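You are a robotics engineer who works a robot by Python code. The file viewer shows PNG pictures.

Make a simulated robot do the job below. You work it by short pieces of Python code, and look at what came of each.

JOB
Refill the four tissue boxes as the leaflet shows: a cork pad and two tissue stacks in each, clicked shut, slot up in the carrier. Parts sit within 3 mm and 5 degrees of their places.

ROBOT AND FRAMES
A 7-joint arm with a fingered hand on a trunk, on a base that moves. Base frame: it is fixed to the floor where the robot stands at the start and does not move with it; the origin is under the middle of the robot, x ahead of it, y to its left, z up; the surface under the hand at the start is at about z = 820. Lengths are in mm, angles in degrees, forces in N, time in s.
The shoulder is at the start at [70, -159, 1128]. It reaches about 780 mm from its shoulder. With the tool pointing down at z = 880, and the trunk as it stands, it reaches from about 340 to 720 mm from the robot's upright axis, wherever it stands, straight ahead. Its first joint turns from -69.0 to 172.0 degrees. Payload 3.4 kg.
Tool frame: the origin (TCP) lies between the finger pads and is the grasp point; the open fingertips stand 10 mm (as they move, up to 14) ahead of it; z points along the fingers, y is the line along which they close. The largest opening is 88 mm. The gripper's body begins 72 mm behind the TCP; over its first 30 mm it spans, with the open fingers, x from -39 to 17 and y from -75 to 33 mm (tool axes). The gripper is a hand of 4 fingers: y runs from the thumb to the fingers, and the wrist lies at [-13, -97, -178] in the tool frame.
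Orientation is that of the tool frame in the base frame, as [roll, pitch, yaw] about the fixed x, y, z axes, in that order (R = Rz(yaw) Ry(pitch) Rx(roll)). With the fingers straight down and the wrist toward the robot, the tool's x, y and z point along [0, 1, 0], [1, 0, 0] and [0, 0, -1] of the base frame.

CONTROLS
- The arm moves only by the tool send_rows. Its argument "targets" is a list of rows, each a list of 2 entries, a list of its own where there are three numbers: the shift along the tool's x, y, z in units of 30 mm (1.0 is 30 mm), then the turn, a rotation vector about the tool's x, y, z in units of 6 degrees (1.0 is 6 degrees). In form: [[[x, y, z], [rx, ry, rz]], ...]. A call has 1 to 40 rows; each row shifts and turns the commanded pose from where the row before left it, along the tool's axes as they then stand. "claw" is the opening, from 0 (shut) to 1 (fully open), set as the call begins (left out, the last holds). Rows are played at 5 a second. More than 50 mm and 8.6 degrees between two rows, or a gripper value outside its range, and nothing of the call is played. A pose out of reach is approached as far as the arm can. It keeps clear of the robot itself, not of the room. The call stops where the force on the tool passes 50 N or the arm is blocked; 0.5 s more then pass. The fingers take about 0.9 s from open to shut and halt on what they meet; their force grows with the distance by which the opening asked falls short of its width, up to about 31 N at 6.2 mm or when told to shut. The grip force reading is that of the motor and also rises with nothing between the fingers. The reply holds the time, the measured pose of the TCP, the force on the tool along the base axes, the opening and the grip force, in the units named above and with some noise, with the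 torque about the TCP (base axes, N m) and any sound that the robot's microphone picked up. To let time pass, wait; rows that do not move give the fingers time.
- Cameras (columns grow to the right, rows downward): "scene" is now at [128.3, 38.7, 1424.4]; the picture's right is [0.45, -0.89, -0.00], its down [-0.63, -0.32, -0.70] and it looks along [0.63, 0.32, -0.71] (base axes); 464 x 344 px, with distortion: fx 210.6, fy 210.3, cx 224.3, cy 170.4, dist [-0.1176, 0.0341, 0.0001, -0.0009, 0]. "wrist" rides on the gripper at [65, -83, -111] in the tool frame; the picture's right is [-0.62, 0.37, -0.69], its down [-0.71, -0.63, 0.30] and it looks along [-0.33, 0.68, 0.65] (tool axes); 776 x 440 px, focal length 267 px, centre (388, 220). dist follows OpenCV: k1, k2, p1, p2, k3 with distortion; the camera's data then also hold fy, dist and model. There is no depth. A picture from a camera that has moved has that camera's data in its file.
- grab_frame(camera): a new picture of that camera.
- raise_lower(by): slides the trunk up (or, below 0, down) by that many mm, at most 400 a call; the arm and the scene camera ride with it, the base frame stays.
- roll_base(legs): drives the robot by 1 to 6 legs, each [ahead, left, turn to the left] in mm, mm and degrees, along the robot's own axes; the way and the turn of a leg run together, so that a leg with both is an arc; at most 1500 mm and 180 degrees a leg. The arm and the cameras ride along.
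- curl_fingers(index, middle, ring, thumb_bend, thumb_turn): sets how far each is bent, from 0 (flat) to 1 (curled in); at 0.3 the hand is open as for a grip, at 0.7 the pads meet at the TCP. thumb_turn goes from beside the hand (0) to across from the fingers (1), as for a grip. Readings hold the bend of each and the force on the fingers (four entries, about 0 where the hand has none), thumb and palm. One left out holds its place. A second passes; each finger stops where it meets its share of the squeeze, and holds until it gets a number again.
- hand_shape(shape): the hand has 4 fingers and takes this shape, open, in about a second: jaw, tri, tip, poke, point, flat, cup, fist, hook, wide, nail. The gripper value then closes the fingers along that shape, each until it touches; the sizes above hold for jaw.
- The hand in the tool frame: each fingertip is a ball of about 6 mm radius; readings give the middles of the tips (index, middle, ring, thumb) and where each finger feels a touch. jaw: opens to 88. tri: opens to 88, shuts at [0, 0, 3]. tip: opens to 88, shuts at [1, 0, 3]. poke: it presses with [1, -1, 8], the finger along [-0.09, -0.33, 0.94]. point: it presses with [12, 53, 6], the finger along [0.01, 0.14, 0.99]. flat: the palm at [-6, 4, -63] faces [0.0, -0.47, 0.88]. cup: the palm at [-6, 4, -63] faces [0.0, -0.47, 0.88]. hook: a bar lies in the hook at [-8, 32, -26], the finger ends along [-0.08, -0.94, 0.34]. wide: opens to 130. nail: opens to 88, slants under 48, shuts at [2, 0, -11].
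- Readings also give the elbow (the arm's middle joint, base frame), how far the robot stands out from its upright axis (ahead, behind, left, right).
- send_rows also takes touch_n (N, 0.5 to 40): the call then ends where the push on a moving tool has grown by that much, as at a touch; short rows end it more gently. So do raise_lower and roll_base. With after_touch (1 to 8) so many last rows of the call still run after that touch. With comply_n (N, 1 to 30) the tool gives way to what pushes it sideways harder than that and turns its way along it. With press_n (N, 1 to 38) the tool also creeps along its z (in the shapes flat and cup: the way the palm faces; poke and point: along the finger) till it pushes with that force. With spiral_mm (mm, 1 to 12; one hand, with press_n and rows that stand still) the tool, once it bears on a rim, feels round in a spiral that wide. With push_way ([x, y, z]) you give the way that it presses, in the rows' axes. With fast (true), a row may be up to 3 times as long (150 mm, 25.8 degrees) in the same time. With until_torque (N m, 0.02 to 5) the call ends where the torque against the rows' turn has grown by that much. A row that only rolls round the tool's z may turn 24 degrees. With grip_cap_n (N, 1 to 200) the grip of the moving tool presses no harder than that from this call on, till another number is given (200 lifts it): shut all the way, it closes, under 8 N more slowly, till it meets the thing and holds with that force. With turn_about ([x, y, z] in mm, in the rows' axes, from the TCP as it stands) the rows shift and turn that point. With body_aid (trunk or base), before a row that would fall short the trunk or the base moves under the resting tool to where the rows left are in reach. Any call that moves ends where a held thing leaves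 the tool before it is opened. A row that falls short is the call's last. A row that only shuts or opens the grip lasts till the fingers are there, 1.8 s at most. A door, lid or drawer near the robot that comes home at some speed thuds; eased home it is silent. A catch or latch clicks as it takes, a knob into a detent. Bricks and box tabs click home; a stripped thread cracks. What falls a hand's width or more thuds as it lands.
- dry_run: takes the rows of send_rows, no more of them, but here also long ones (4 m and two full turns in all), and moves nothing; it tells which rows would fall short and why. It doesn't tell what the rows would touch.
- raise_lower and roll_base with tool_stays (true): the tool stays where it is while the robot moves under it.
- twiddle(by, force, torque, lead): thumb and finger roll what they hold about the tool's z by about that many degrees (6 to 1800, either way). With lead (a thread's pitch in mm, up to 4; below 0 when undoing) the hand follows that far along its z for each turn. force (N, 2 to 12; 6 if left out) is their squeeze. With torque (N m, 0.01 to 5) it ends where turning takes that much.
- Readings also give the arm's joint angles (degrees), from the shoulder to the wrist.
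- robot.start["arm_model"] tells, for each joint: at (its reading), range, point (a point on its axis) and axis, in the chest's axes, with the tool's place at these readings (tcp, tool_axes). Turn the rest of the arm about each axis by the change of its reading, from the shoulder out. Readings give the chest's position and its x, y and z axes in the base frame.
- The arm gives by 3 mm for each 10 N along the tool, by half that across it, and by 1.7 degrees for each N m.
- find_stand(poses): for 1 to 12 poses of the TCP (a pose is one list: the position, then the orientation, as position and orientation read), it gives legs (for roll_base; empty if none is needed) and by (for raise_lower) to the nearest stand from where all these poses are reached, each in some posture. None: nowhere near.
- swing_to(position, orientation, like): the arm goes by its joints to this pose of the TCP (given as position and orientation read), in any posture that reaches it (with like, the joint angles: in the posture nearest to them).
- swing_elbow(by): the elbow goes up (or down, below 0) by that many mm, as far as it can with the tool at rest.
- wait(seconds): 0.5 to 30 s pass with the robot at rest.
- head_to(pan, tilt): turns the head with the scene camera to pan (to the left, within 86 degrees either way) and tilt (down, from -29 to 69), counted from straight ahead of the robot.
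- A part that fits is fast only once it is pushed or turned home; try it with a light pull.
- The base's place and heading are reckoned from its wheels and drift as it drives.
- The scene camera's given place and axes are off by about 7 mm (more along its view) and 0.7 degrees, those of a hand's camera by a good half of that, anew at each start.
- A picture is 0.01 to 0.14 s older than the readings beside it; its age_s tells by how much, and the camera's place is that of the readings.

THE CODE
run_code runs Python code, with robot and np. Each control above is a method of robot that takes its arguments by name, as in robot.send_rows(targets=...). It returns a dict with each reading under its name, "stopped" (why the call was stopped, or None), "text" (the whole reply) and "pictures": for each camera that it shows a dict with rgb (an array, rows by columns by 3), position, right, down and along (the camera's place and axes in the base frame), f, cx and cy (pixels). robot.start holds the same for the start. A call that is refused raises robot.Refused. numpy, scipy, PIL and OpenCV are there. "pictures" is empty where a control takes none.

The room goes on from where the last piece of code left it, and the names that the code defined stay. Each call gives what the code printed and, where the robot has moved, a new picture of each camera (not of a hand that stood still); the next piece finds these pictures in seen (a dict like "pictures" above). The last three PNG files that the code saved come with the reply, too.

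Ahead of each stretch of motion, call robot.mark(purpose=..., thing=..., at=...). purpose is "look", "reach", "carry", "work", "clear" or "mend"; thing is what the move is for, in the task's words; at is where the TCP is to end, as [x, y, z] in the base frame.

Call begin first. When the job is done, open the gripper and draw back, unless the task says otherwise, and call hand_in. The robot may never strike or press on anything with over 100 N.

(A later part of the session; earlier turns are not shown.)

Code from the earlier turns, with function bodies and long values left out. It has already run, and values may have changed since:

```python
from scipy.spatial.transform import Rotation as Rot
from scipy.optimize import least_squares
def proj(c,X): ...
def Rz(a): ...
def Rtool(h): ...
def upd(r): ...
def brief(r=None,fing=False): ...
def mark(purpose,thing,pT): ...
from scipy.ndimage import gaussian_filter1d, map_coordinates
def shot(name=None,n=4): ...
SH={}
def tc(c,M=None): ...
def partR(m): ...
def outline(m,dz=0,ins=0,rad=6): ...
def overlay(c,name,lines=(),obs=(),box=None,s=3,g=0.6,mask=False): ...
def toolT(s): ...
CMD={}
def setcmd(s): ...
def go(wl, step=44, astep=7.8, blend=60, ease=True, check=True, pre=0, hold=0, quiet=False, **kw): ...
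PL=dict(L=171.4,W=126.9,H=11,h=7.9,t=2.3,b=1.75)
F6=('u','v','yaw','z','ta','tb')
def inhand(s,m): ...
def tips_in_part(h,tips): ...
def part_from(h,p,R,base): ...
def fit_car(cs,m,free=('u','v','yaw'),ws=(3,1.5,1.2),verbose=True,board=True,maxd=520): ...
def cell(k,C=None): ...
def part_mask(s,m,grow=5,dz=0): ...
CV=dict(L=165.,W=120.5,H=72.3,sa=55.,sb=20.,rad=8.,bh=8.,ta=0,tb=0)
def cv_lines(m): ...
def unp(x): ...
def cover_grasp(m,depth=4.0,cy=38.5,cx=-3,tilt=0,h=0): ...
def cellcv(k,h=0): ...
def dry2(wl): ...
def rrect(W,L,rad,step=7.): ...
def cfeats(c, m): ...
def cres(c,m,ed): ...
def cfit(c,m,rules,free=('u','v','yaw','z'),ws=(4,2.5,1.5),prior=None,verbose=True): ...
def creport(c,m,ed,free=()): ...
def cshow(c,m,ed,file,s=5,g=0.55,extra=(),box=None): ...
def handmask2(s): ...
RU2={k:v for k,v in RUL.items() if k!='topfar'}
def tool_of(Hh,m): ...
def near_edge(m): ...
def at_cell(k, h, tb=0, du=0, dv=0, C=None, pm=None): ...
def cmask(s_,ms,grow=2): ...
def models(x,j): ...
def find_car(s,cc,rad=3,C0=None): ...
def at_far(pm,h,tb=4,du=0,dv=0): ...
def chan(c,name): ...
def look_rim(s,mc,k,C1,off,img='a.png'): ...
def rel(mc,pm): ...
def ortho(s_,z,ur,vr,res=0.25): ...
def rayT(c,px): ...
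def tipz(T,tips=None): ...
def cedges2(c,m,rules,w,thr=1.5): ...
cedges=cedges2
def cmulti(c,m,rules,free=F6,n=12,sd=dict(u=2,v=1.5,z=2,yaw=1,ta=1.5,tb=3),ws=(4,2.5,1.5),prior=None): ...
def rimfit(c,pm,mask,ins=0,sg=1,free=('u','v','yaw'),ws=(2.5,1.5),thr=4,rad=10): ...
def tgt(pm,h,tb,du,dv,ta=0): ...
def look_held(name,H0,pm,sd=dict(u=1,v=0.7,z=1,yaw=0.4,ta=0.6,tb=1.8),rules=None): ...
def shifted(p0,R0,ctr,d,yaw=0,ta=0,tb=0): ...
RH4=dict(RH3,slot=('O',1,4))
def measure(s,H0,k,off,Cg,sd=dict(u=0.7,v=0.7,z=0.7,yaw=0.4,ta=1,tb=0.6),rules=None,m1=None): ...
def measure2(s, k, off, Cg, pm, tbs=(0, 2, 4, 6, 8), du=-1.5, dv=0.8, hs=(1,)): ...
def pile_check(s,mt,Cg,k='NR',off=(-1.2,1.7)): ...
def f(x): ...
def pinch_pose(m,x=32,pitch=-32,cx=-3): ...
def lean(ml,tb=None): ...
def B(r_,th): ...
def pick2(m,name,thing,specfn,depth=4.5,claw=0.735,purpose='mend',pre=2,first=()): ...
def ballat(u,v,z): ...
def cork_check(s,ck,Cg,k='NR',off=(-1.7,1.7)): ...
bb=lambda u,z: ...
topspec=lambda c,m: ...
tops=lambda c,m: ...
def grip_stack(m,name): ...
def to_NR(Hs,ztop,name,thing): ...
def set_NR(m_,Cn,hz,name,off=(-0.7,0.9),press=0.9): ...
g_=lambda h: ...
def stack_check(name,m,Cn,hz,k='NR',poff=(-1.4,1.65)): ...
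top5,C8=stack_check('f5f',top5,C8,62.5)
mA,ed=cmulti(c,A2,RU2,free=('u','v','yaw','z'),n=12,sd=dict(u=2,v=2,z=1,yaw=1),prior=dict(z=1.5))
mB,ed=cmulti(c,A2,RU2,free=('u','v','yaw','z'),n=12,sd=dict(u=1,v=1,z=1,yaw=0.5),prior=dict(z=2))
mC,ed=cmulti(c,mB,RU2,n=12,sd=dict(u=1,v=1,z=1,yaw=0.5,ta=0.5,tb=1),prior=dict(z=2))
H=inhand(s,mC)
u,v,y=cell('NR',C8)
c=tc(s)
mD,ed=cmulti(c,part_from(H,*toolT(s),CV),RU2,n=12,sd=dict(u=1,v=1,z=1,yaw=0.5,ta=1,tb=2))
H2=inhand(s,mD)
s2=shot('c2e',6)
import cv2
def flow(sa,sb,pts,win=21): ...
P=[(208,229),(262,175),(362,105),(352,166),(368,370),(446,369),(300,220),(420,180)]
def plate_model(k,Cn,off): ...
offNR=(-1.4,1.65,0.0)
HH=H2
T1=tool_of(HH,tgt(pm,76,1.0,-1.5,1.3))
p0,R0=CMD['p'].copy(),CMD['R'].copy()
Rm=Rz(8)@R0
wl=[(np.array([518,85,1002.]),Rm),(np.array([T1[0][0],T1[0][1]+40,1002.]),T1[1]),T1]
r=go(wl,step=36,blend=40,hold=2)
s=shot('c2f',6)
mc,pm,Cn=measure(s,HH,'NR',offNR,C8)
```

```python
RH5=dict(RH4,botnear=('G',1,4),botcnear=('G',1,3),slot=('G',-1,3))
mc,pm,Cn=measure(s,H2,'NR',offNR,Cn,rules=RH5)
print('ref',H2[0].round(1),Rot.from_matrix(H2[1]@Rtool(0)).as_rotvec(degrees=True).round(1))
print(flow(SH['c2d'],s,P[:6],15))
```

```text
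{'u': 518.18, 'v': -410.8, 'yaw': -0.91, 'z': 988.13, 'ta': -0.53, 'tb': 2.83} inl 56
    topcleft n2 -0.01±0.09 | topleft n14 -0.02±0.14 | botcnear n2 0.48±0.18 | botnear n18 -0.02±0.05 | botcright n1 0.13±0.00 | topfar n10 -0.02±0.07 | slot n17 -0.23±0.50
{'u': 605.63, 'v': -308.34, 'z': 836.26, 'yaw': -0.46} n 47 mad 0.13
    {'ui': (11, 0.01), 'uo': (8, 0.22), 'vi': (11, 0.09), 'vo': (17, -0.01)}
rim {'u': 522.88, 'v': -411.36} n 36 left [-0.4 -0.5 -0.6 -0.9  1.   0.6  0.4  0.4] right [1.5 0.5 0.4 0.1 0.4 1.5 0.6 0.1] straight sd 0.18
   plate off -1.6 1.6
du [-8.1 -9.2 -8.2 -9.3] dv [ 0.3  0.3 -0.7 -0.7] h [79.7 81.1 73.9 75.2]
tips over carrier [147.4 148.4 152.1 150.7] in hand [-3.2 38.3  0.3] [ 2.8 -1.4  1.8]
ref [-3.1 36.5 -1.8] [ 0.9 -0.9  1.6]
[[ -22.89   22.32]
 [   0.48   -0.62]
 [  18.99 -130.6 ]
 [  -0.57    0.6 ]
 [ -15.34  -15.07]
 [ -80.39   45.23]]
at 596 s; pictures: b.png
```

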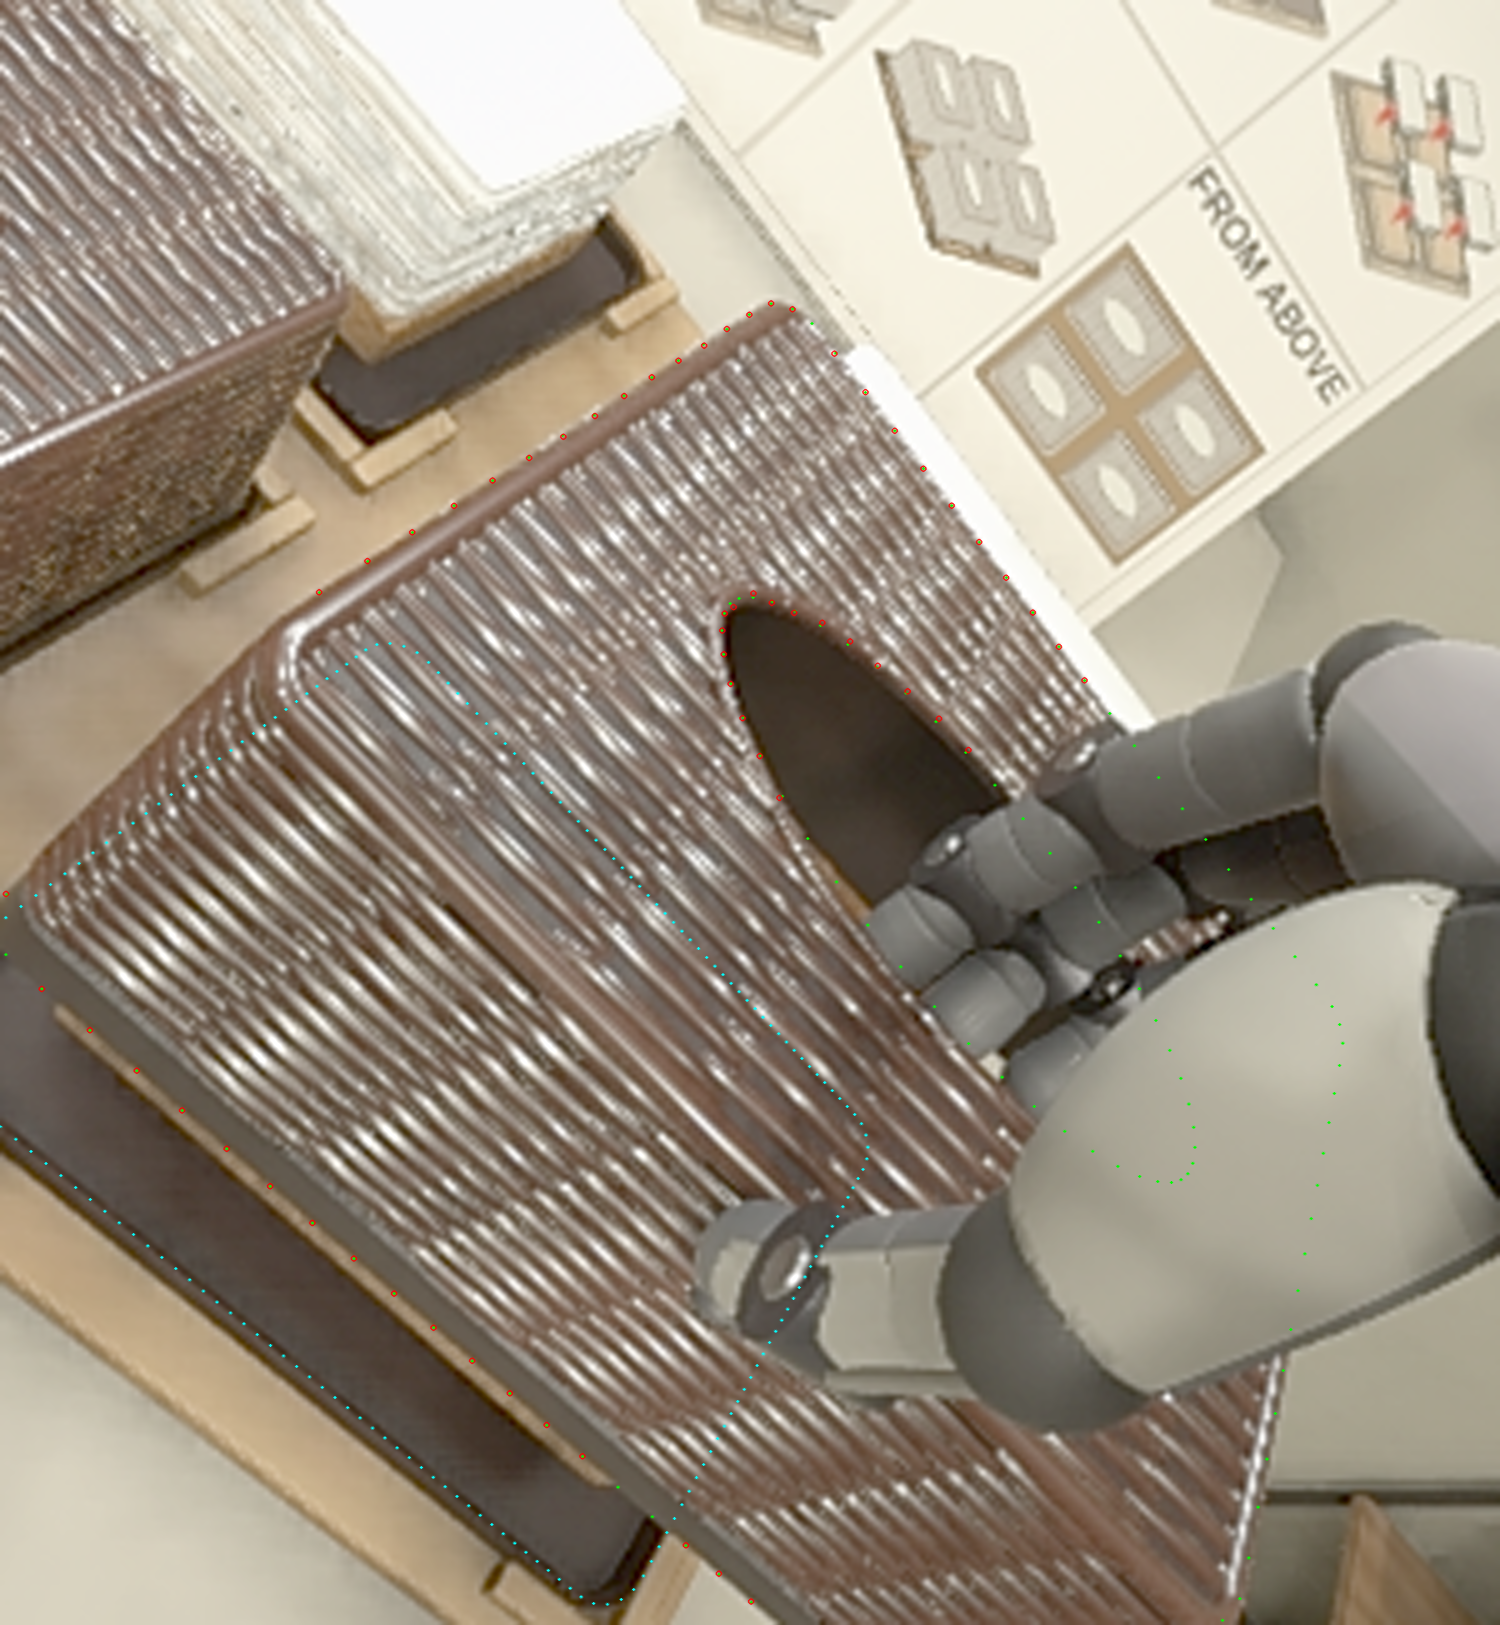

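```python
from scipy.ndimage import gaussian_filter
def cover_surface(step=0.8):
    m=CV;a=np.arange(-m['W']/2+6,m['W']/2-5,step);b=np.arange(-m['L']/2+6,m['L']/2-5,step)
    X,Y=np.meshgrid(a,b);k=(X/(m['sb']+5))**2+(Y/(m['sa']+5))**2>1;top=np.c_[X[k],Y[k],np.zeros(k.sum())]
    z=np.arange(6,m['H']-m['bh']-2,step);Z,Y=np.meshgrid(z,np.arange(-m['L']/2+9,m['L']/2-8,step))
    near=np.c_[-(m['W']/2+Z.ravel()/m['H']*1.5),Y.ravel(),-Z.ravel()]
    return np.r_[top,near],np.r_[np.zeros(len(top)),np.ones(len(near))]
CS,CSk=cover_surface()
def tex(s_,sg=0.6):
    key='tex%.1f'%sg
    if key not in s_:
        a=np.log(s_['rgb'].astype(float).mean(2)+8);h=gaussian_filter(a,sg)-gaussian_filter(a,3.0)
        s_[key]=h/np.sqrt(gaussian_filter(h*h,5)+1e-3)
    return s_[key]
def hproj(s_,Hh,X):
    p,R=toolT(s_);return proj(tc(s_),(X@Hh[1].T+Hh[0])@R.T+p)
def Hadd(Hh,x): return (Hh[0]+x[:3],Rot.from_rotvec(x[3:],degrees=True).as_matrix()@Hh[1])
def Hstr(Hh): return '%s %s'%(Hh[0].round(2),Rot.from_matrix(Hh[1]@Rtool(0)).as_rotvec(degrees=True).round(2))
def track(sa,Ha,sb,Hb=None,n=1,sd=(0.4,0.4,0.4,0.6,0.5,0.4),verbose=True):
    qa=hproj(sa,Ha,CS);ok=(qa[:,0]>3)&(qa[:,0]<772)&(qa[:,1]>3)&(qa[:,1]<436)
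    mk=cv2.dilate((sa['mask']|sb['mask']).astype(np.uint8),np.ones((9,9),np.uint8))>0
    ok[ok]&=~mk[qa[ok,1].round().astype(int),qa[ok,0].round().astype(int)]
    X=CS[ok][::2];qa=qa[ok][::2];kk=CSk[ok][::2];Hb=Hb or Ha;rg=np.random.default_rng(1);res=[]
    ta_=map_coordinates(tex(sa),[qa[:,1],qa[:,0]],order=1)
    def f(x):
        q=hproj(sb,Hadd(Hb,x),X);return map_coordinates(tex(sb),[q[:,1],q[:,0]],order=1)-ta_
    for i in range(n):
        x0=rg.normal(size=6)*sd*(i>0)
        so=least_squares(f,x0+1e-3,diff_step=None,x_scale=0.3,loss='soft_l1',f_scale=0.7,max_nfev=25,jac=lambda x:np.stack([(f(x+e*0.05)-f(x-e*0.05))/0.1 for e in np.eye(6)],1))
        tb_=so.fun+ta_;res.append((np.corrcoef(ta_,tb_)[0,1],np.corrcoef(ta_[kk==0],tb_[kk==0])[0,1],np.corrcoef(ta_[kk==1],tb_[kk==1])[0,1],Hadd(Hb,so.x)))
    res.sort(key=lambda t:-t[0])
    if verbose:
        for t in res[:3]: print('corr %.2f (top %.2f near %.2f)'%t[:3],Hstr(t[3]))
    return res[0][3]
sc=SH['c2c'];mR,ed=cfit(tc(sc),dict(mC,ta=0,tb=0),RU2,free=('u','v','yaw','z'),ws=(2,1.2));Hc=inhand(sc,mR);print('rest',Hstr(Hc))
import time;t0=time.time()
Hd=track(sc,Hc,SH['c2d'],H2,n=10);print(time.time()-t0)
Hf=track(SH['c2d'],Hd,s,n=10)
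```

```text
{'u': 560.18, 'v': 112.58, 'yaw': -23.81, 'z': 899.99} inl 52
    topleft n12 0.02±0.43 | botcnear n3 -0.19±0.02 | botnear n20 -0.01±0.03 | botcright n1 0.31±0.00 | topcright n2 0.46±0.34 | topright n1 -0.13±0.00 | slot n19 -0.29±0.38
rest [-2.96 37.05 -2.51] [0.13 0.26 1.33]
corr 0.88 (top 0.81 near 0.93) [-3.32 37.29 -1.21] [ 1.52 -0.9   1.58]
corr 0.88 (top 0.81 near 0.93) [-3.32 37.29 -1.21] [ 1.52 -0.9   1.58]
corr 0.88 (top 0.81 near 0.93) [-3.32 37.29 -1.21] [ 1.52 -0.9   1.58]
5.176520347595215
corr 0.72 (top 0.55 near 0.83) [-2.85 37.76  0.16] [ 2.14 -1.1   1.67]
corr 0.72 (top 0.55 near 0.83) [-2.85 37.76  0.16] [ 2.14 -1.1   1.67]
corr 0.72 (top 0.55 near 0.83) [-2.85 37.76  0.16] [ 2.14 -1.1   1.67]
at 596 s; pictures: none, as the robot has not moved
```

```python
REF=(s,Hf)
def measureT(s,k,off,Cg,Hg=None,n=3,upd_ref=False):
    global REF
    Hh=track(REF[0],REF[1],s,Hg,n=n,verbose=True);mc=part_from(Hh,*toolT(s),CV);c=tc(s);cc=cmask(s,[mc],1)
    Cn=fit_car(cc,Cg,free=('u','v','z','yaw'),ws=(3,2,1.2,1.0),board=False)[0];pm=plate_model(k,Cn,off);u,v,y=cell(k,Cn)
    try:
        p_,px=rimfit(c,pm,cc['mask'],free=('u','v'));print('   plate off',round(p_['u']-u,2),round(p_['v']-v,2))
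    except Exception as e: print('no rim')
    rel(mc,pm);print('yaw-plate %.2f ta %.2f tb %.2f'%(mc['yaw']-pm['yaw'],mc['ta'],mc['tb']),'tips over carrier',(tipz(toolT(s))-Cn['z']).round(1))
    nm,P_,K_,T_,vis=cfeats(c,mc);overlay(c,'b.png',[P_[vis],outline(pm,rad=10)],[],s=4,g=0.5,box=(170,70,490,410))
    if upd_ref: REF=(s,Hh)
    return Hh,mc,pm,Cn
setcmd(s);rel(part_from(Hf,*toolT(s),CV),pm)
Ta=tool_of(Hf,tgt(pm,70,2.5,-4,2.0,0));Tb=tool_of(Hf,tgt(pm,40,4.5,-4.5,2.8,1.5));Tc=tool_of(Hf,tgt(pm,15.5,6.5,-5,3.5,3.5))
r=go([Ta,Tb,Tc],step=8,blend=5,hold=2)
s=shot('c2g',6);s['mask']=handmask2(s)
Hg,mc,pm,Cn=measureT(s,'NR',offNR,Cn)
```

```text
du [-7.9 -8.7 -7.9 -8.8] dv [1.  1.  0.3 0.3] h [79.6 80.1 75.1 75.5]
t 598.3 TCP [ 489.77 -412.3   935.6 ] yaw 1.1 tilt [-4.26  4.42] F [0.4, 0.3, -0.6] T [-0.01, 0.01, 0.01] gap 31.4 grip 7.0 stop None
  bend [0.56, 0.56, 0.56, 0.55, 1.0] ff [4.0, 2.1, 0.9, 0.0, 7.2, 0.0] tips [[4.1, 20.6, 4.9], [-8.5, 21.9, 3.7], [-23.6, 22.0, -0.3], [0.3, -22.9, 1.5]]
   ['mean force: [-0.31, -0.19, -0.86]', 'touch: [[5.0, 17.1, 2.8], [-8.9, 17.1, 2.8], [-23.0, 17.3, 0.4], [0.2, -20.3, 2.5]]', "joints allow a turn about the tool's z of: [100.0, -170.0]"]
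corr 0.81 (top 0.71 near 0.88) [-2.53 37.79  0.34] [ 2.14 -1.47  1.75]
corr 0.81 (top 0.71 near 0.88) [-2.53 37.79  0.34] [ 2.14 -1.47  1.75]
corr 0.81 (top 0.71 near 0.88) [-2.53 37.79  0.34] [ 2.14 -1.47  1.75]
{'u': 603.77, 'v': -308.22, 'z': 837.68, 'yaw': -0.55} n 43 mad 0.10
    {'ui': (11, 0.03), 'uo': (8, 0.16), 'vi': (10, 0.11), 'vo': (14, 0.08)}
rim {'u': 521.03, 'v': -411.13} n 25 left [-0.6  0.  -0.3 -0.5 -0.1  0.2  0.8] right [ 0.7 -0.1 -0.5] straight sd 0.23
   plate off -1.41 1.58
du [-2.5 -3.3 -3.3 -4.1] dv [2.5 2.7 2.5 2.7] h [32.  24.7 18.5 11.2]
yaw-plate -0.17 ta 2.89 tb 6.51 tips over carrier [92.8 92.9 95.7 99.1]
at 598 s; pictures: scene, wrist, b.png
```

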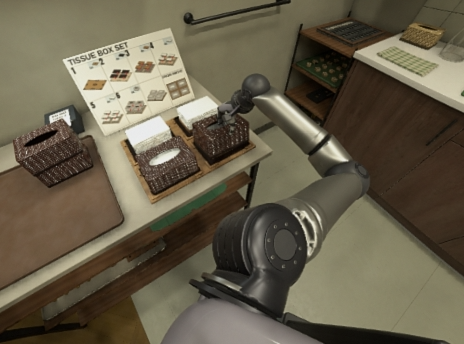

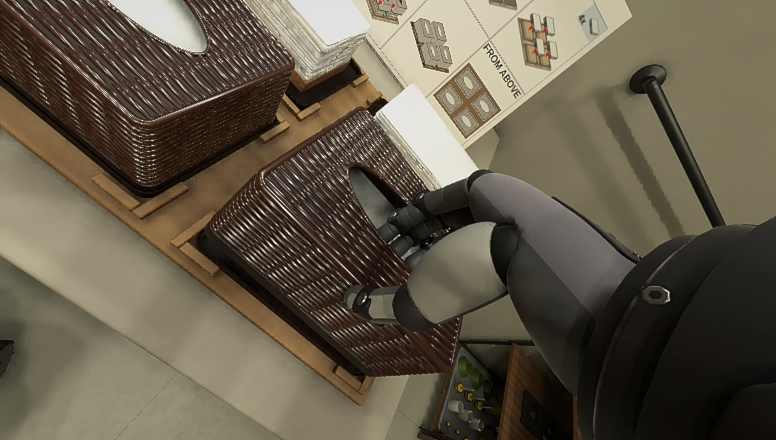

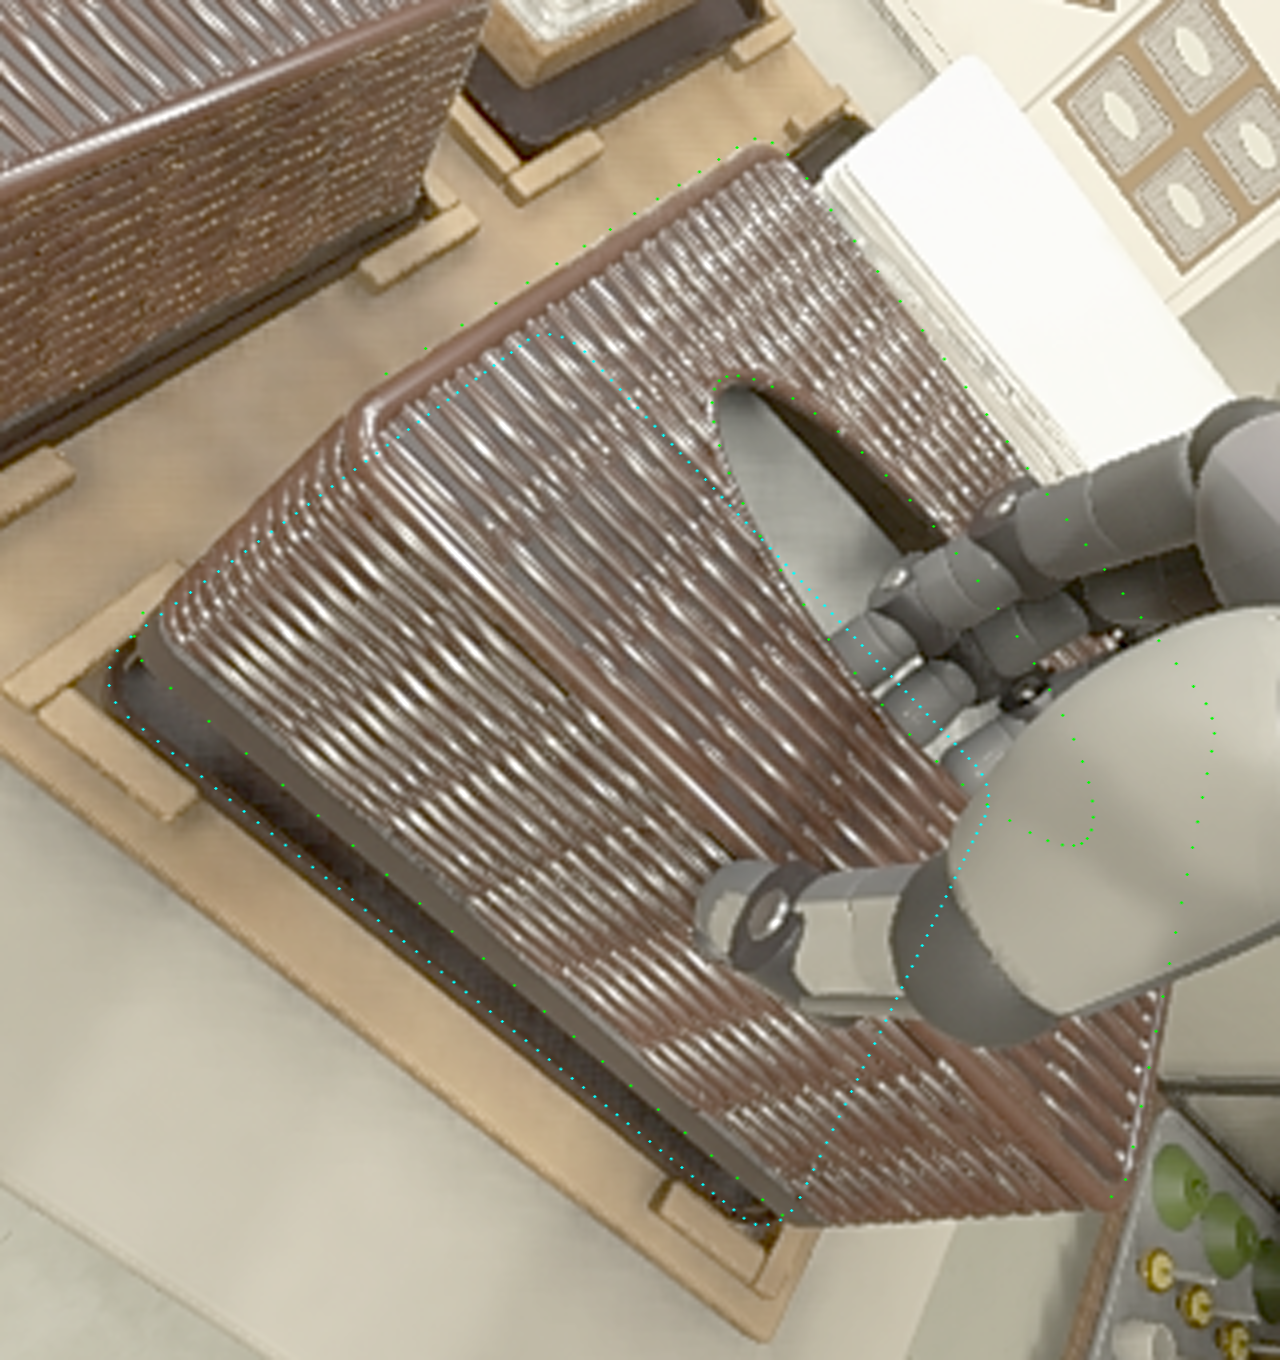

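```python
mc2,pm,Cn=measure(s,Hg,'NR',offNR,Cn,rules=RH4)
print({k:round(mc2[k]-mc[k],2) for k in F6})
```

```text
{'u': 526.25, 'v': -413.14, 'yaw': -0.99, 'z': 933.5, 'ta': 2.23, 'tb': 6.86} inl 52
    topcleft n2 0.02±0.13 | topleft n14 0.01±0.18 | botcnear n2 0.48±0.35 | botnear n18 -0.01±0.05 | botcright n1 -0.10±0.00 | topcright n1 0.09±0.00 | topfar n9 0.02±0.18 | slot n6 -0.02±0.23
{'u': 603.78, 'v': -308.2, 'z': 837.66, 'yaw': -0.56} n 44 mad 0.12
    {'ui': (11, 0.03), 'uo': (8, 0.16), 'vi': (10, 0.1), 'vo': (15, 0.09)}
rim {'u': 521.04, 'v': -411.04} n 27 left [-0.6  0.  -0.3 -0.6 -0.2  0.1  0.6  0.1] right [ 0.8 -0.  -0.4] straight sd 0.24
   plate off -1.39 1.64
du [-2.7 -4.2 -3.6 -5. ] dv [1.2 1.3 0.6 0.7] h [31.8 26.2 17.7 12. ]
tips over carrier [92.8 92.9 95.7 99.1] in hand [-3.3 37.6 -0. ] [ 2.5 -2.1  2.1]
{'u': np.float64(-0.13), 'v': np.float64(-0.79), 'yaw': np.float64(-0.27), 'z': np.float64(0.29), 'ta': np.float64(-0.66), 'tb': np.float64(0.36)}
at 598 s; pictures: b.png
```

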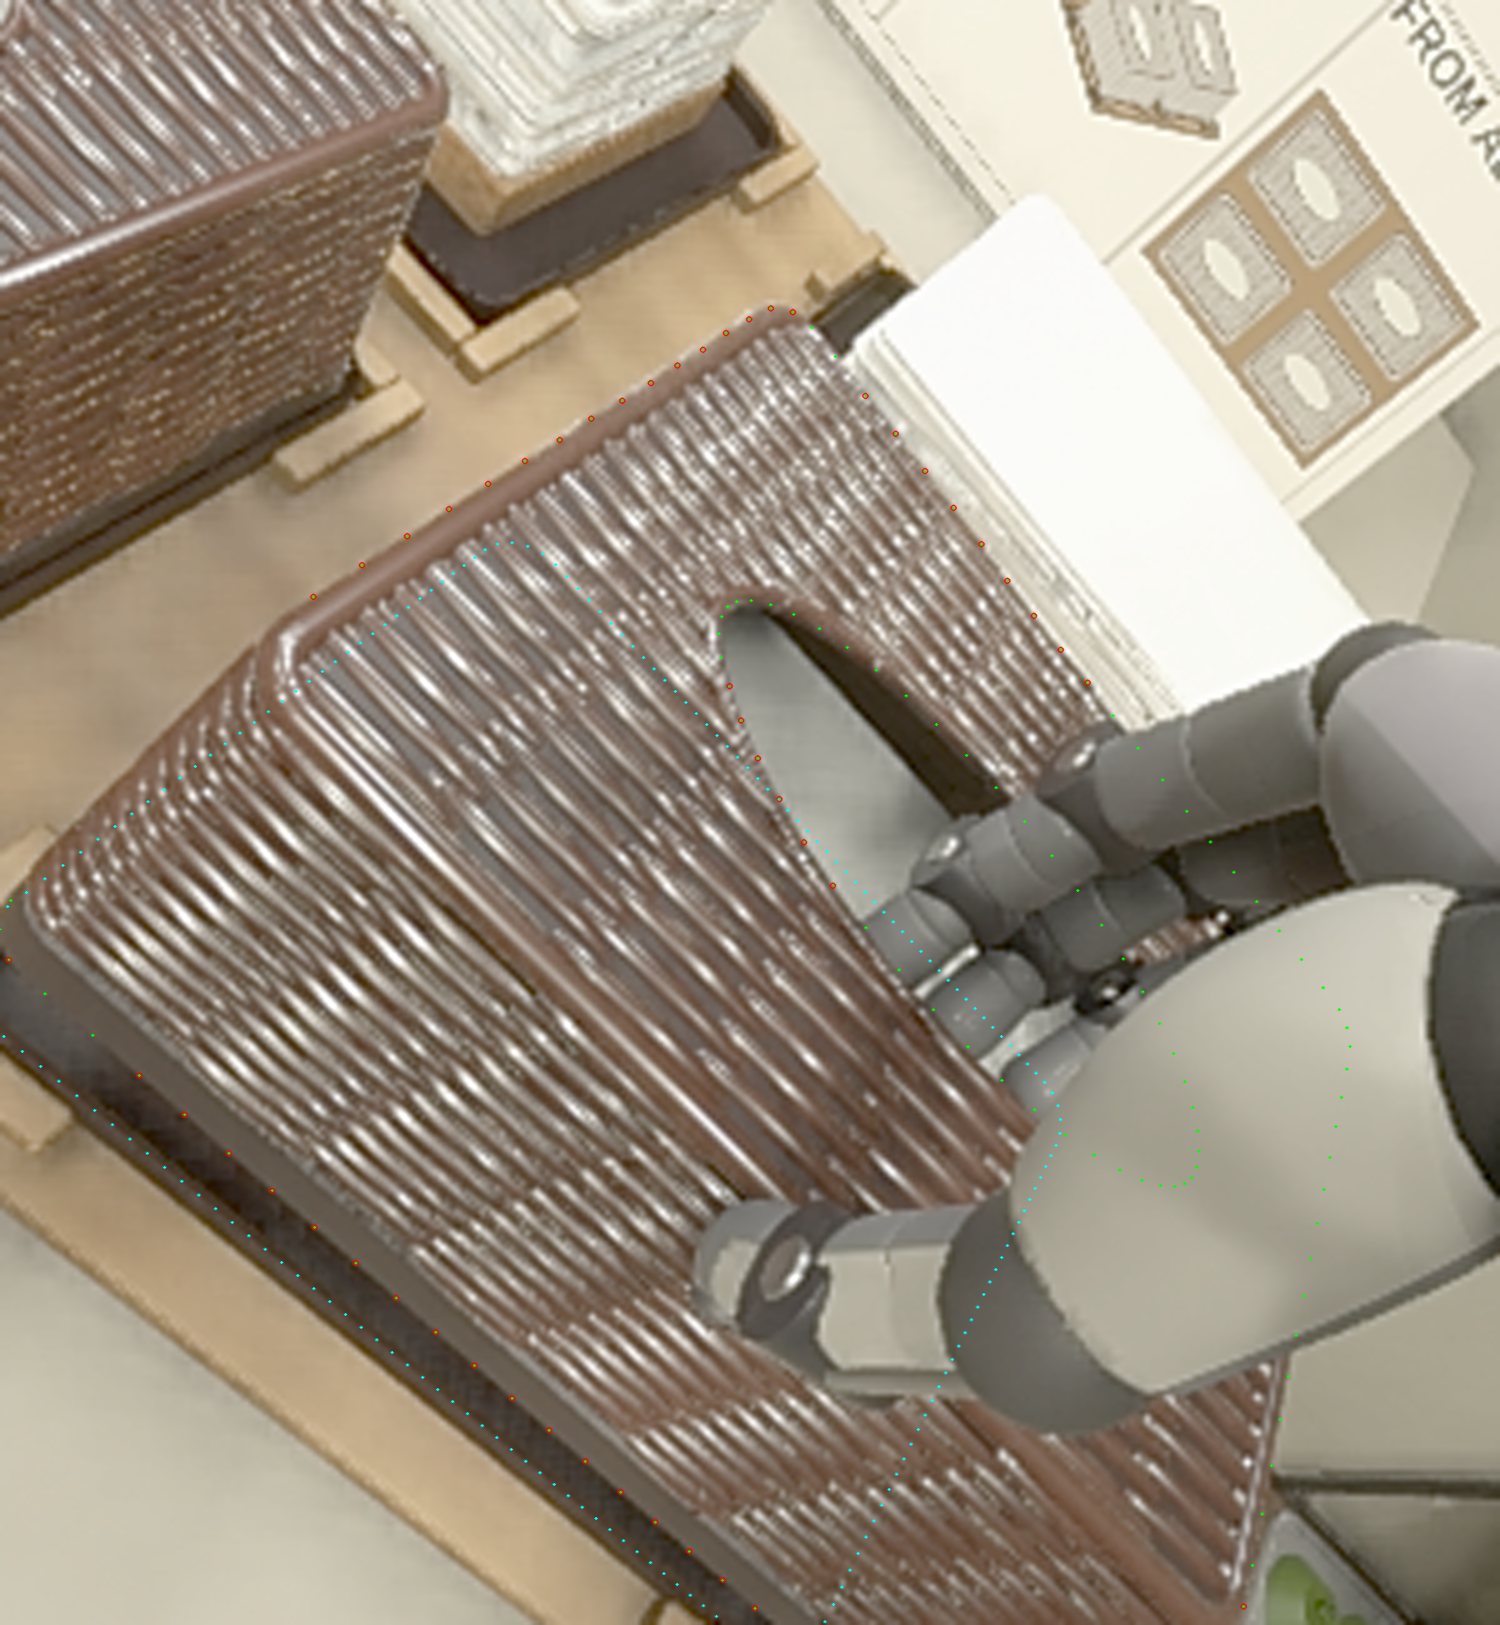

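```python
cfeats0=cfeats
VO={'vleft':(0.,0.),'vright':(0.,0.)}
def cfeats(c,m):
    nm,P,K,T,vis=cfeats0(c,m);R=partR(m);o=np.array([m['u'],m['v'],m['z']]);cam=R.T@(c['position']-o);P2=[];K2=[];n2=[]
    for name,sy in (('vleft',1),('vright',-1)):
        for z in np.arange(9,62,6.):
            a=np.array([-(m['W']/2-m['rad']),sy*(m['L']/2-m['rad']),-z]);d=a[:2]-cam[:2];D=np.linalg.norm(d);rr=m['rad']+VO[name][0]+VO[name][1]*(z-35)/30
            e=d/D;pp=np.array([-e[1],e[0]])*sy;k=pp*np.sqrt(1-(rr/D)**2)-e*rr/D
            P2.append(a+np.r_[k*rr,0]);K2.append(np.r_[k,0]);n2.append(name)
    n=len(n2)
    return nm+n2,np.r_[P,np.array(P2)@R.T+o],np.r_[K,np.array(K2)@R.T],np.r_[T,np.tile(R[:,2],(n,1))],np.r_[vis,np.ones(n,bool)]
print(cedges is cedges2)
RV={'vleft':('O',1,4),'vright':('O',1,4)}
def vres(c,m,w=4,rules=RV):
    ed=cedges(c,m,rules,w);r_,nm=cres(c,m,ed);nmA,P_,K_,T_,_=cfeats(c,m);out={}
    for e,rr,n_ in zip(ed,r_,nm):
        i=e[0];q=proj(c,[P_[i],P_[i]+K_[i],P_[i]+T_[i]]);t=q[2]-q[0];t/=np.linalg.norm(t);sc_=abs(np.cross(np.r_[t,0],np.r_[q[1]-q[0],0])[2])
        out.setdefault(n_,[]).append((round(float(-((P_[i]-[m['u'],m['v'],m['z']])@partR(m))[2])),round(float(rr/sc_),2)))
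    return out
print(vres(tc(sc),mR));print(vres(tc(SH['c2b']),dict(mB)));print(vres(tc(SH['c2a']),dict(mA)))
print('now track',vres(tc(s),mc));print('now edge',vres(tc(s),mc2))
```

```text
True
{'vleft': [(9, 0.48), (15, 0.74), (21, 1.03), (27, 1.35), (33, 1.63), (39, 1.86)], 'vright': [(9, 0.58), (15, 0.3), (21, 1.67), (27, 1.86), (33, 2.22), (39, 2.45)]}
{'vleft': [(9, 0.5), (15, 0.73), (21, 1.02), (27, 1.29), (33, 1.54), (39, 1.84)], 'vright': [(9, 0.53), (15, 0.96), (21, 1.52), (27, 1.79), (33, 2.17), (51, -1.46), (57, -1.56)]}
{'vleft': [(9, 0.49), (15, 0.71), (21, 1.03), (27, 1.34), (33, 1.53), (39, 1.72), (45, 2.01), (51, 2.29), (57, 2.56)], 'vright': [(9, 0.85), (15, 1.14), (21, 1.43), (27, 1.71), (33, 2.1), (39, 2.43), (45, 2.83)]}
now track {'vleft': [(9, -0.05), (15, 0.22), (21, 0.48), (27, 0.76), (33, 1.05), (39, 1.23), (45, 1.56), (51, 1.77), (57, 2.08)], 'vright': [(9, 1.88), (15, 2.21)]}
now edge {'vleft': [(9, 0.6), (15, 0.92), (21, 1.24), (27, 1.58), (33, -1.38), (39, -1.13)], 'vright': [(9, 0.92), (15, 1.2), (21, 1.55), (27, 1.77), (33, 2.11)]}
at 598 s; pictures: none, as the robot has not moved
```

```python
VO={'vleft':(1.68,1.38),'vright':(2.2,1.6)}
RH6=dict(RH4,**RV);RU3=dict(RU2,**RV,topleft=('O',1,6))
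m_r,ed=cfit(tc(sc),mR,RU3,F6,ws=(2,1.2))
m_d,ed=cfit(tc(SH['c2d']),mD,RU3,F6,ws=(3,2,1.2));print(Hstr(inhand(sc,m_r)),Hstr(inhand(SH['c2d'],m_d)))
mc2,pm,Cn=measure(s,Hg,'NR',offNR,Cn,rules=RH6)
```

```text
{'u': 559.81, 'v': 112.73, 'yaw': -23.82, 'z': 900.27, 'ta': -0.01, 'tb': -0.33} inl 70
    topleft n9 -0.03±0.11 | botcnear n3 -0.13±0.03 | botnear n20 0.01±0.04 | botcright n1 0.33±0.00 | topcright n2 0.16±0.18 | topright n1 -0.17±0.00 | slot n19 -0.15±0.35 | vleft n9 0.06±0.07 | vright n9 -0.08±0.36
{'u': 559.82, 'v': 110.8, 'yaw': -24.0, 'z': 921.07, 'ta': -1.1, 'tb': 0.91} inl 64
    topleft n7 -0.20±0.16 | botcnear n3 0.01±0.08 | botnear n20 -0.04±0.03 | botcright n1 0.30±0.00 | topcright n2 0.16±0.16 | topright n1 0.28±0.00 | slot n18 -0.11±0.34 | vleft n9 0.06±0.16 | vright n9 -0.04±0.45
[-2.96 36.65 -2.79] [-0.2   0.25  1.34] [-3.02 36.73 -1.69] [ 1.09 -0.9   1.56]
{'u': 526.14, 'v': -413.1, 'yaw': -1.04, 'z': 933.51, 'ta': 2.31, 'tb': 6.8} inl 68
    topcleft n2 -0.11±0.09 | topleft n14 -0.14±0.15 | botcnear n2 0.33±0.16 | botnear n18 -0.11±0.13 | botcright n1 -0.21±0.00 | topcright n1 0.42±0.00 | topfar n9 -0.03±0.16 | slot n6 0.05±0.21 | vleft n9 0.44±0.22 | vright n9 0.05±0.10
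{'u': 603.78, 'v': -308.2, 'z': 837.66, 'yaw': -0.56} n 44 mad 0.12
    {'ui': (11, 0.03), 'uo': (8, 0.16), 'vi': (10, 0.1), 'vo': (15, 0.09)}
rim {'u': 521.05, 'v': -411.04} n 27 left [-0.5  0.  -0.3 -0.6 -0.2  0.1  0.6  0.1] right [ 0.8 -0.  -0.4] straight sd 0.26
   plate off -1.39 1.64
du [-2.7 -4.3 -3.5 -5.1] dv [1.4 1.6 0.7 0.8] h [31.9 26.1 17.8 12. ]
tips over carrier [92.8 92.9 95.7 99.1] in hand [-3.3 37.5  0. ] [ 2.4 -2.   2.1]
at 598 s; pictures: b.png
```

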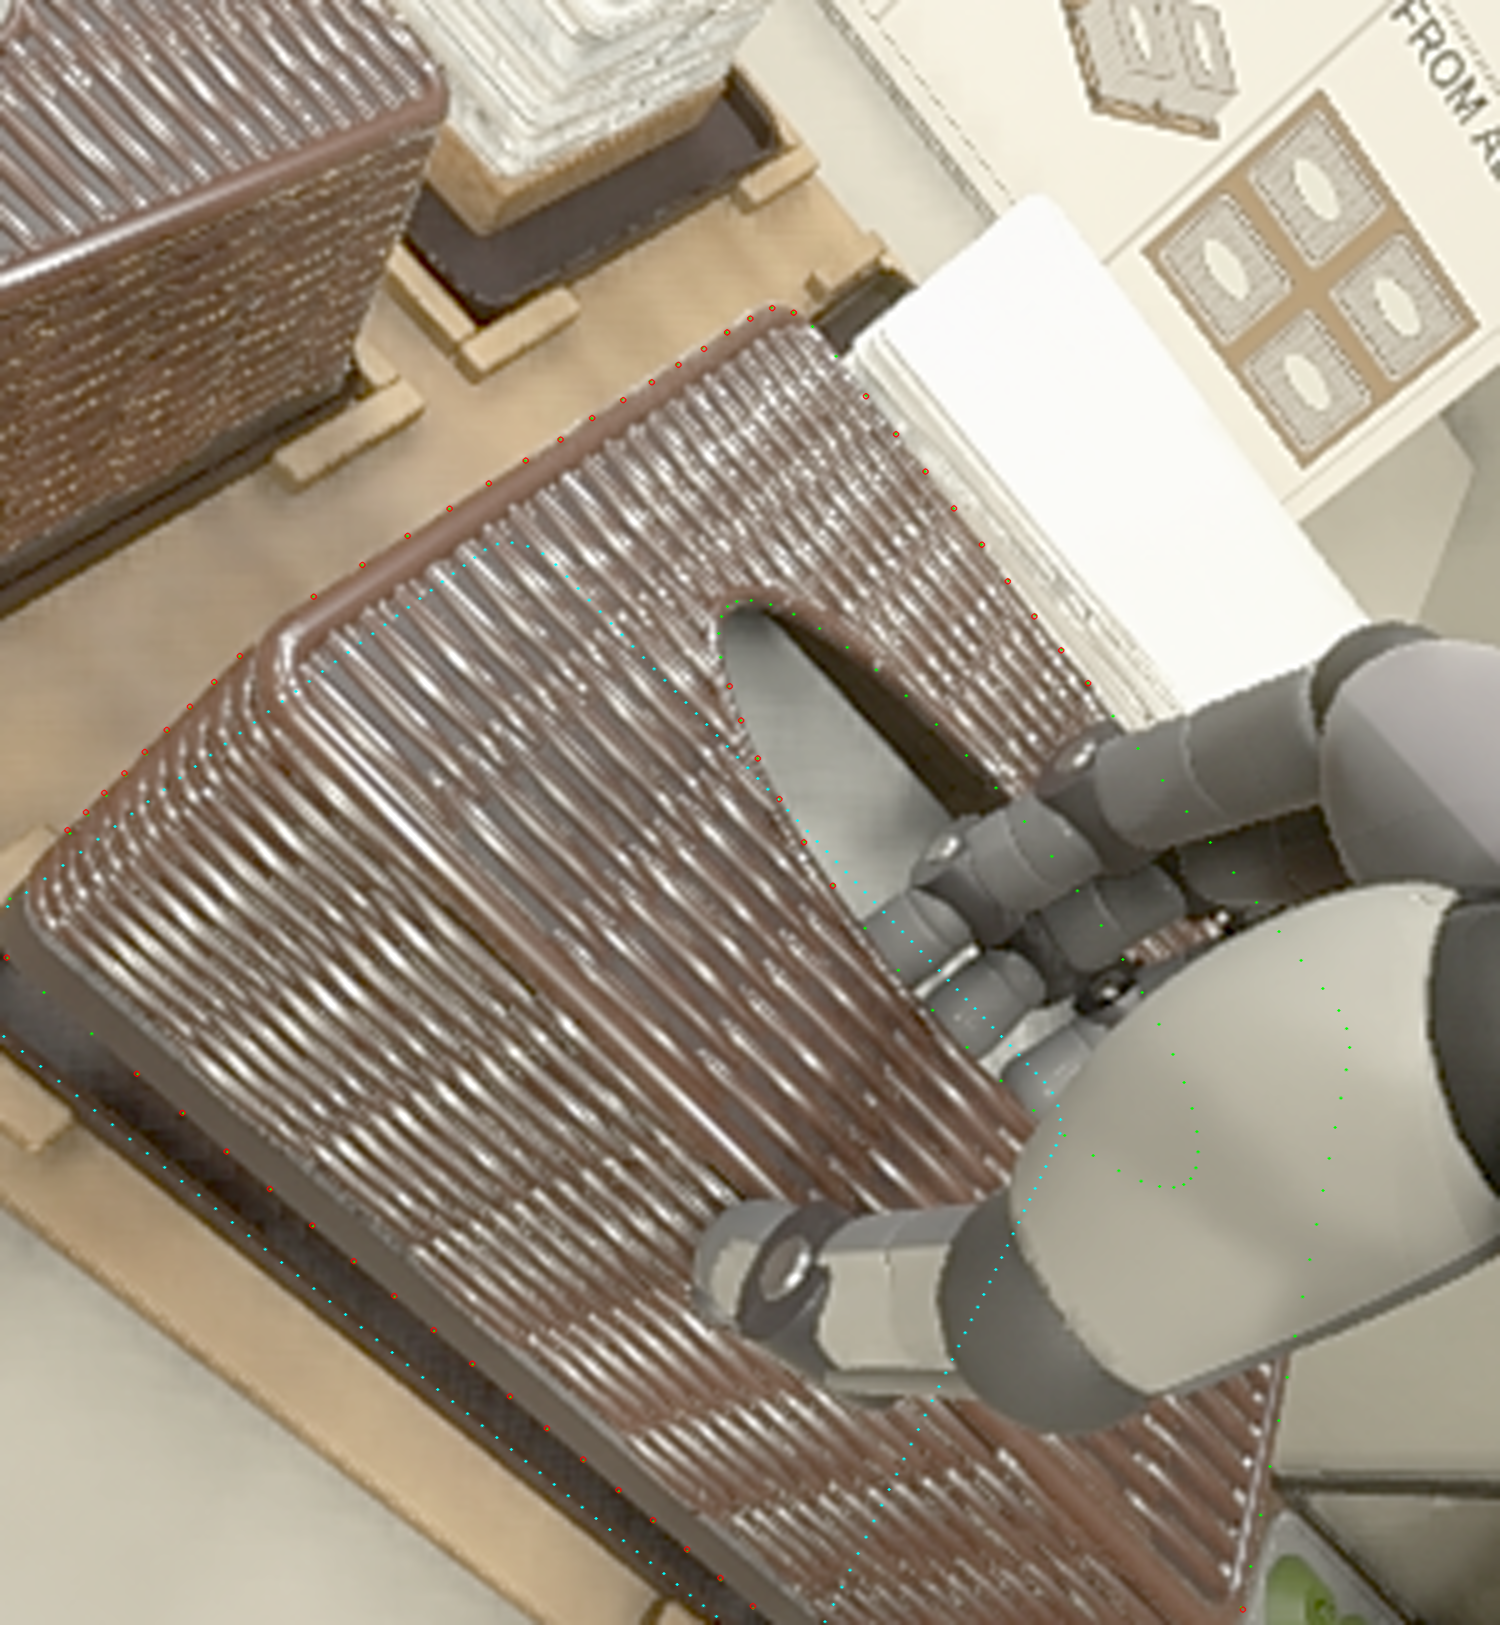

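```python
for k_ in ['f5f','f5e','f4f','c2f','c2g']:
    s_=SH[k_];c_=tc(s_)
    if k_[0]=='f': cc=dict(c_,mask=s_['mask']|part_mask(s_,dict(top5,H=64),3))
    else: cc=cmask(s_,[part_from(inhand(s,mc2),*toolT(s_),CV)],2)
    import io,contextlib
    with contextlib.redirect_stdout(io.StringIO()):
        C_=fit_car(cc,C8,free=('u','v','z','yaw'),ws=(3,2,1.2,1.0),board=False)[0]
        p_,px=rimfit(c_,plate_model('NR',C_,offNR),cc['mask'])
    u,v,y=cell('NR',C_);print(k_,len(px),round(p_['u']-u,2),round(p_['v']-v,2),round(p_['yaw']-y,2))
```

```text
f5f 48 -1.37 1.55 -0.16
f5e 42 -1.51 1.54 -0.2
f4f 47 -1.4 1.62 -0.11
c2f 32 -1.62 1.42 -0.25
c2g 22 -1.47 1.5 -0.22
at 598 s; pictures: none, as the robot has not moved
```

```python
offNR=(-1.42,1.57,-0.18);pm=plate_model('NR',Cn,offNR)
HE=inhand(s,mc2);REF=(s,HE);setcmd(s)
W_=[tool_of(HE,tgt(pm,h,tb,du,dv,ta)) for h,tb,du,dv,ta in [(13.5,6.6,-5,3.5,3.3),(9.3,6.5,-5,3.5,3.3),(9.2,6.5,-5,-0.6,3.3),(4.6,6.3,-4.5,-0.4,-0.1)]]
r=go(W_,step=2.6,astep=1.2,blend=0.6,hold=2)
s=shot('c2h',6);s['mask']=handmask2(s)
Hh,mc,pm,Cn=measureT(s,'NR',offNR,Cn)
mc2,pm,Cn=measure(s,Hh,'NR',offNR,Cn,rules=RH6)
```

```text
t 600.6 TCP [ 489.16 -410.36  925.3 ] yaw 1.3 tilt [-3.94  2.01] F [0.0, -0.6, -1.3] T [0.0, 0.03, 0.02] gap 31.3 grip 6.9 stop None
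  bend [0.56, 0.56, 0.56, 0.55, 1.0] ff [4.3, 2.0, 0.6, 0.0, 6.9, 0.0] tips [[6.0, 21.2, 3.8], [-10.1, 20.9, 2.7], [-22.0, 21.8, 0.1], [0.3, -22.9, 1.5]]
   ['mean force: [-0.12, 0.04, -1.0]', 'touch: [[5.6, 16.6, 4.5], [-9.8, 17.2, 3.1], [-23.3, 17.5, -0.2], [0.2, -20.4, 3.2]]', "joints allow a turn about the tool's z of: [100.0, -170.0]"]
corr 0.85 (top 0.83 near 0.86) [-2.91 37.44  0.37] [ 2.92 -1.84  1.71]
corr 0.85 (top 0.83 near 0.86) [-2.91 37.44  0.37] [ 2.92 -1.84  1.71]
corr 0.85 (top 0.83 near 0.86) [-2.91 37.44  0.37] [ 2.92 -1.84  1.72]
{'u': 604.61, 'v': -308.45, 'z': 836.73, 'yaw': -0.5} n 43 mad 0.19
    {'ui': (7, 0.34), 'uo': (9, 0.15), 'vi': (10, 0.16), 'vo': (17, 0.07)}
rim {'u': 521.88, 'v': -411.18} n 6 left [-0.  -0.2  0.5  0.   0.1 -0.2] right [] straight sd nan
   plate off -1.5 1.83
du [-4.9 -4.  -5.7 -4.8] dv [-0.2 -0.2  0.6  0.6] h [18.9 18.6  4.8  4.5]
yaw-plate 0.36 ta 0.12 tb 6.82 tips over carrier [83.7 84.2 86.3 88.7]
{'u': 526.22, 'v': -411.17, 'yaw': -0.34, 'z': 922.39, 'ta': 0.14, 'tb': 6.89} inl 72
    topcleft n2 0.04±0.04 | topleft n14 -0.00±0.17 | botcnear n3 0.47±0.43 | botnear n20 -0.11±0.12 | topcright n1 0.16±0.00 | topfar n9 -0.12±0.10 | slot n11 0.23±0.48 | vleft n8 0.22±0.33 | vright n9 0.10±0.12
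{'u': 604.62, 'v': -308.45, 'z': 836.73, 'yaw': -0.5} n 45 mad 0.17
    {'ui': (9, 0.34), 'uo': (9, 0.15), 'vi': (10, 0.17), 'vo': (17, 0.07)}
rim {'u': 521.81, 'v': -411.25} n 9 left [ 0.1 -0.5 -0.1 -0.2  0.5  0.1  0.2 -0.1] right [0.7] straight sd nan
   plate off -1.57 1.76
du [-4.9 -4.1 -5.8 -4.9] dv [0.1 0.1 0.8 0.8] h [19.  18.7  4.8  4.4]
tips over carrier [83.7 84.2 86.3 88.7] in hand [-2.7 37.5  0.4] [ 3.  -1.8  1.7]
at 601 s; pictures: scene, wrist, b.png
```

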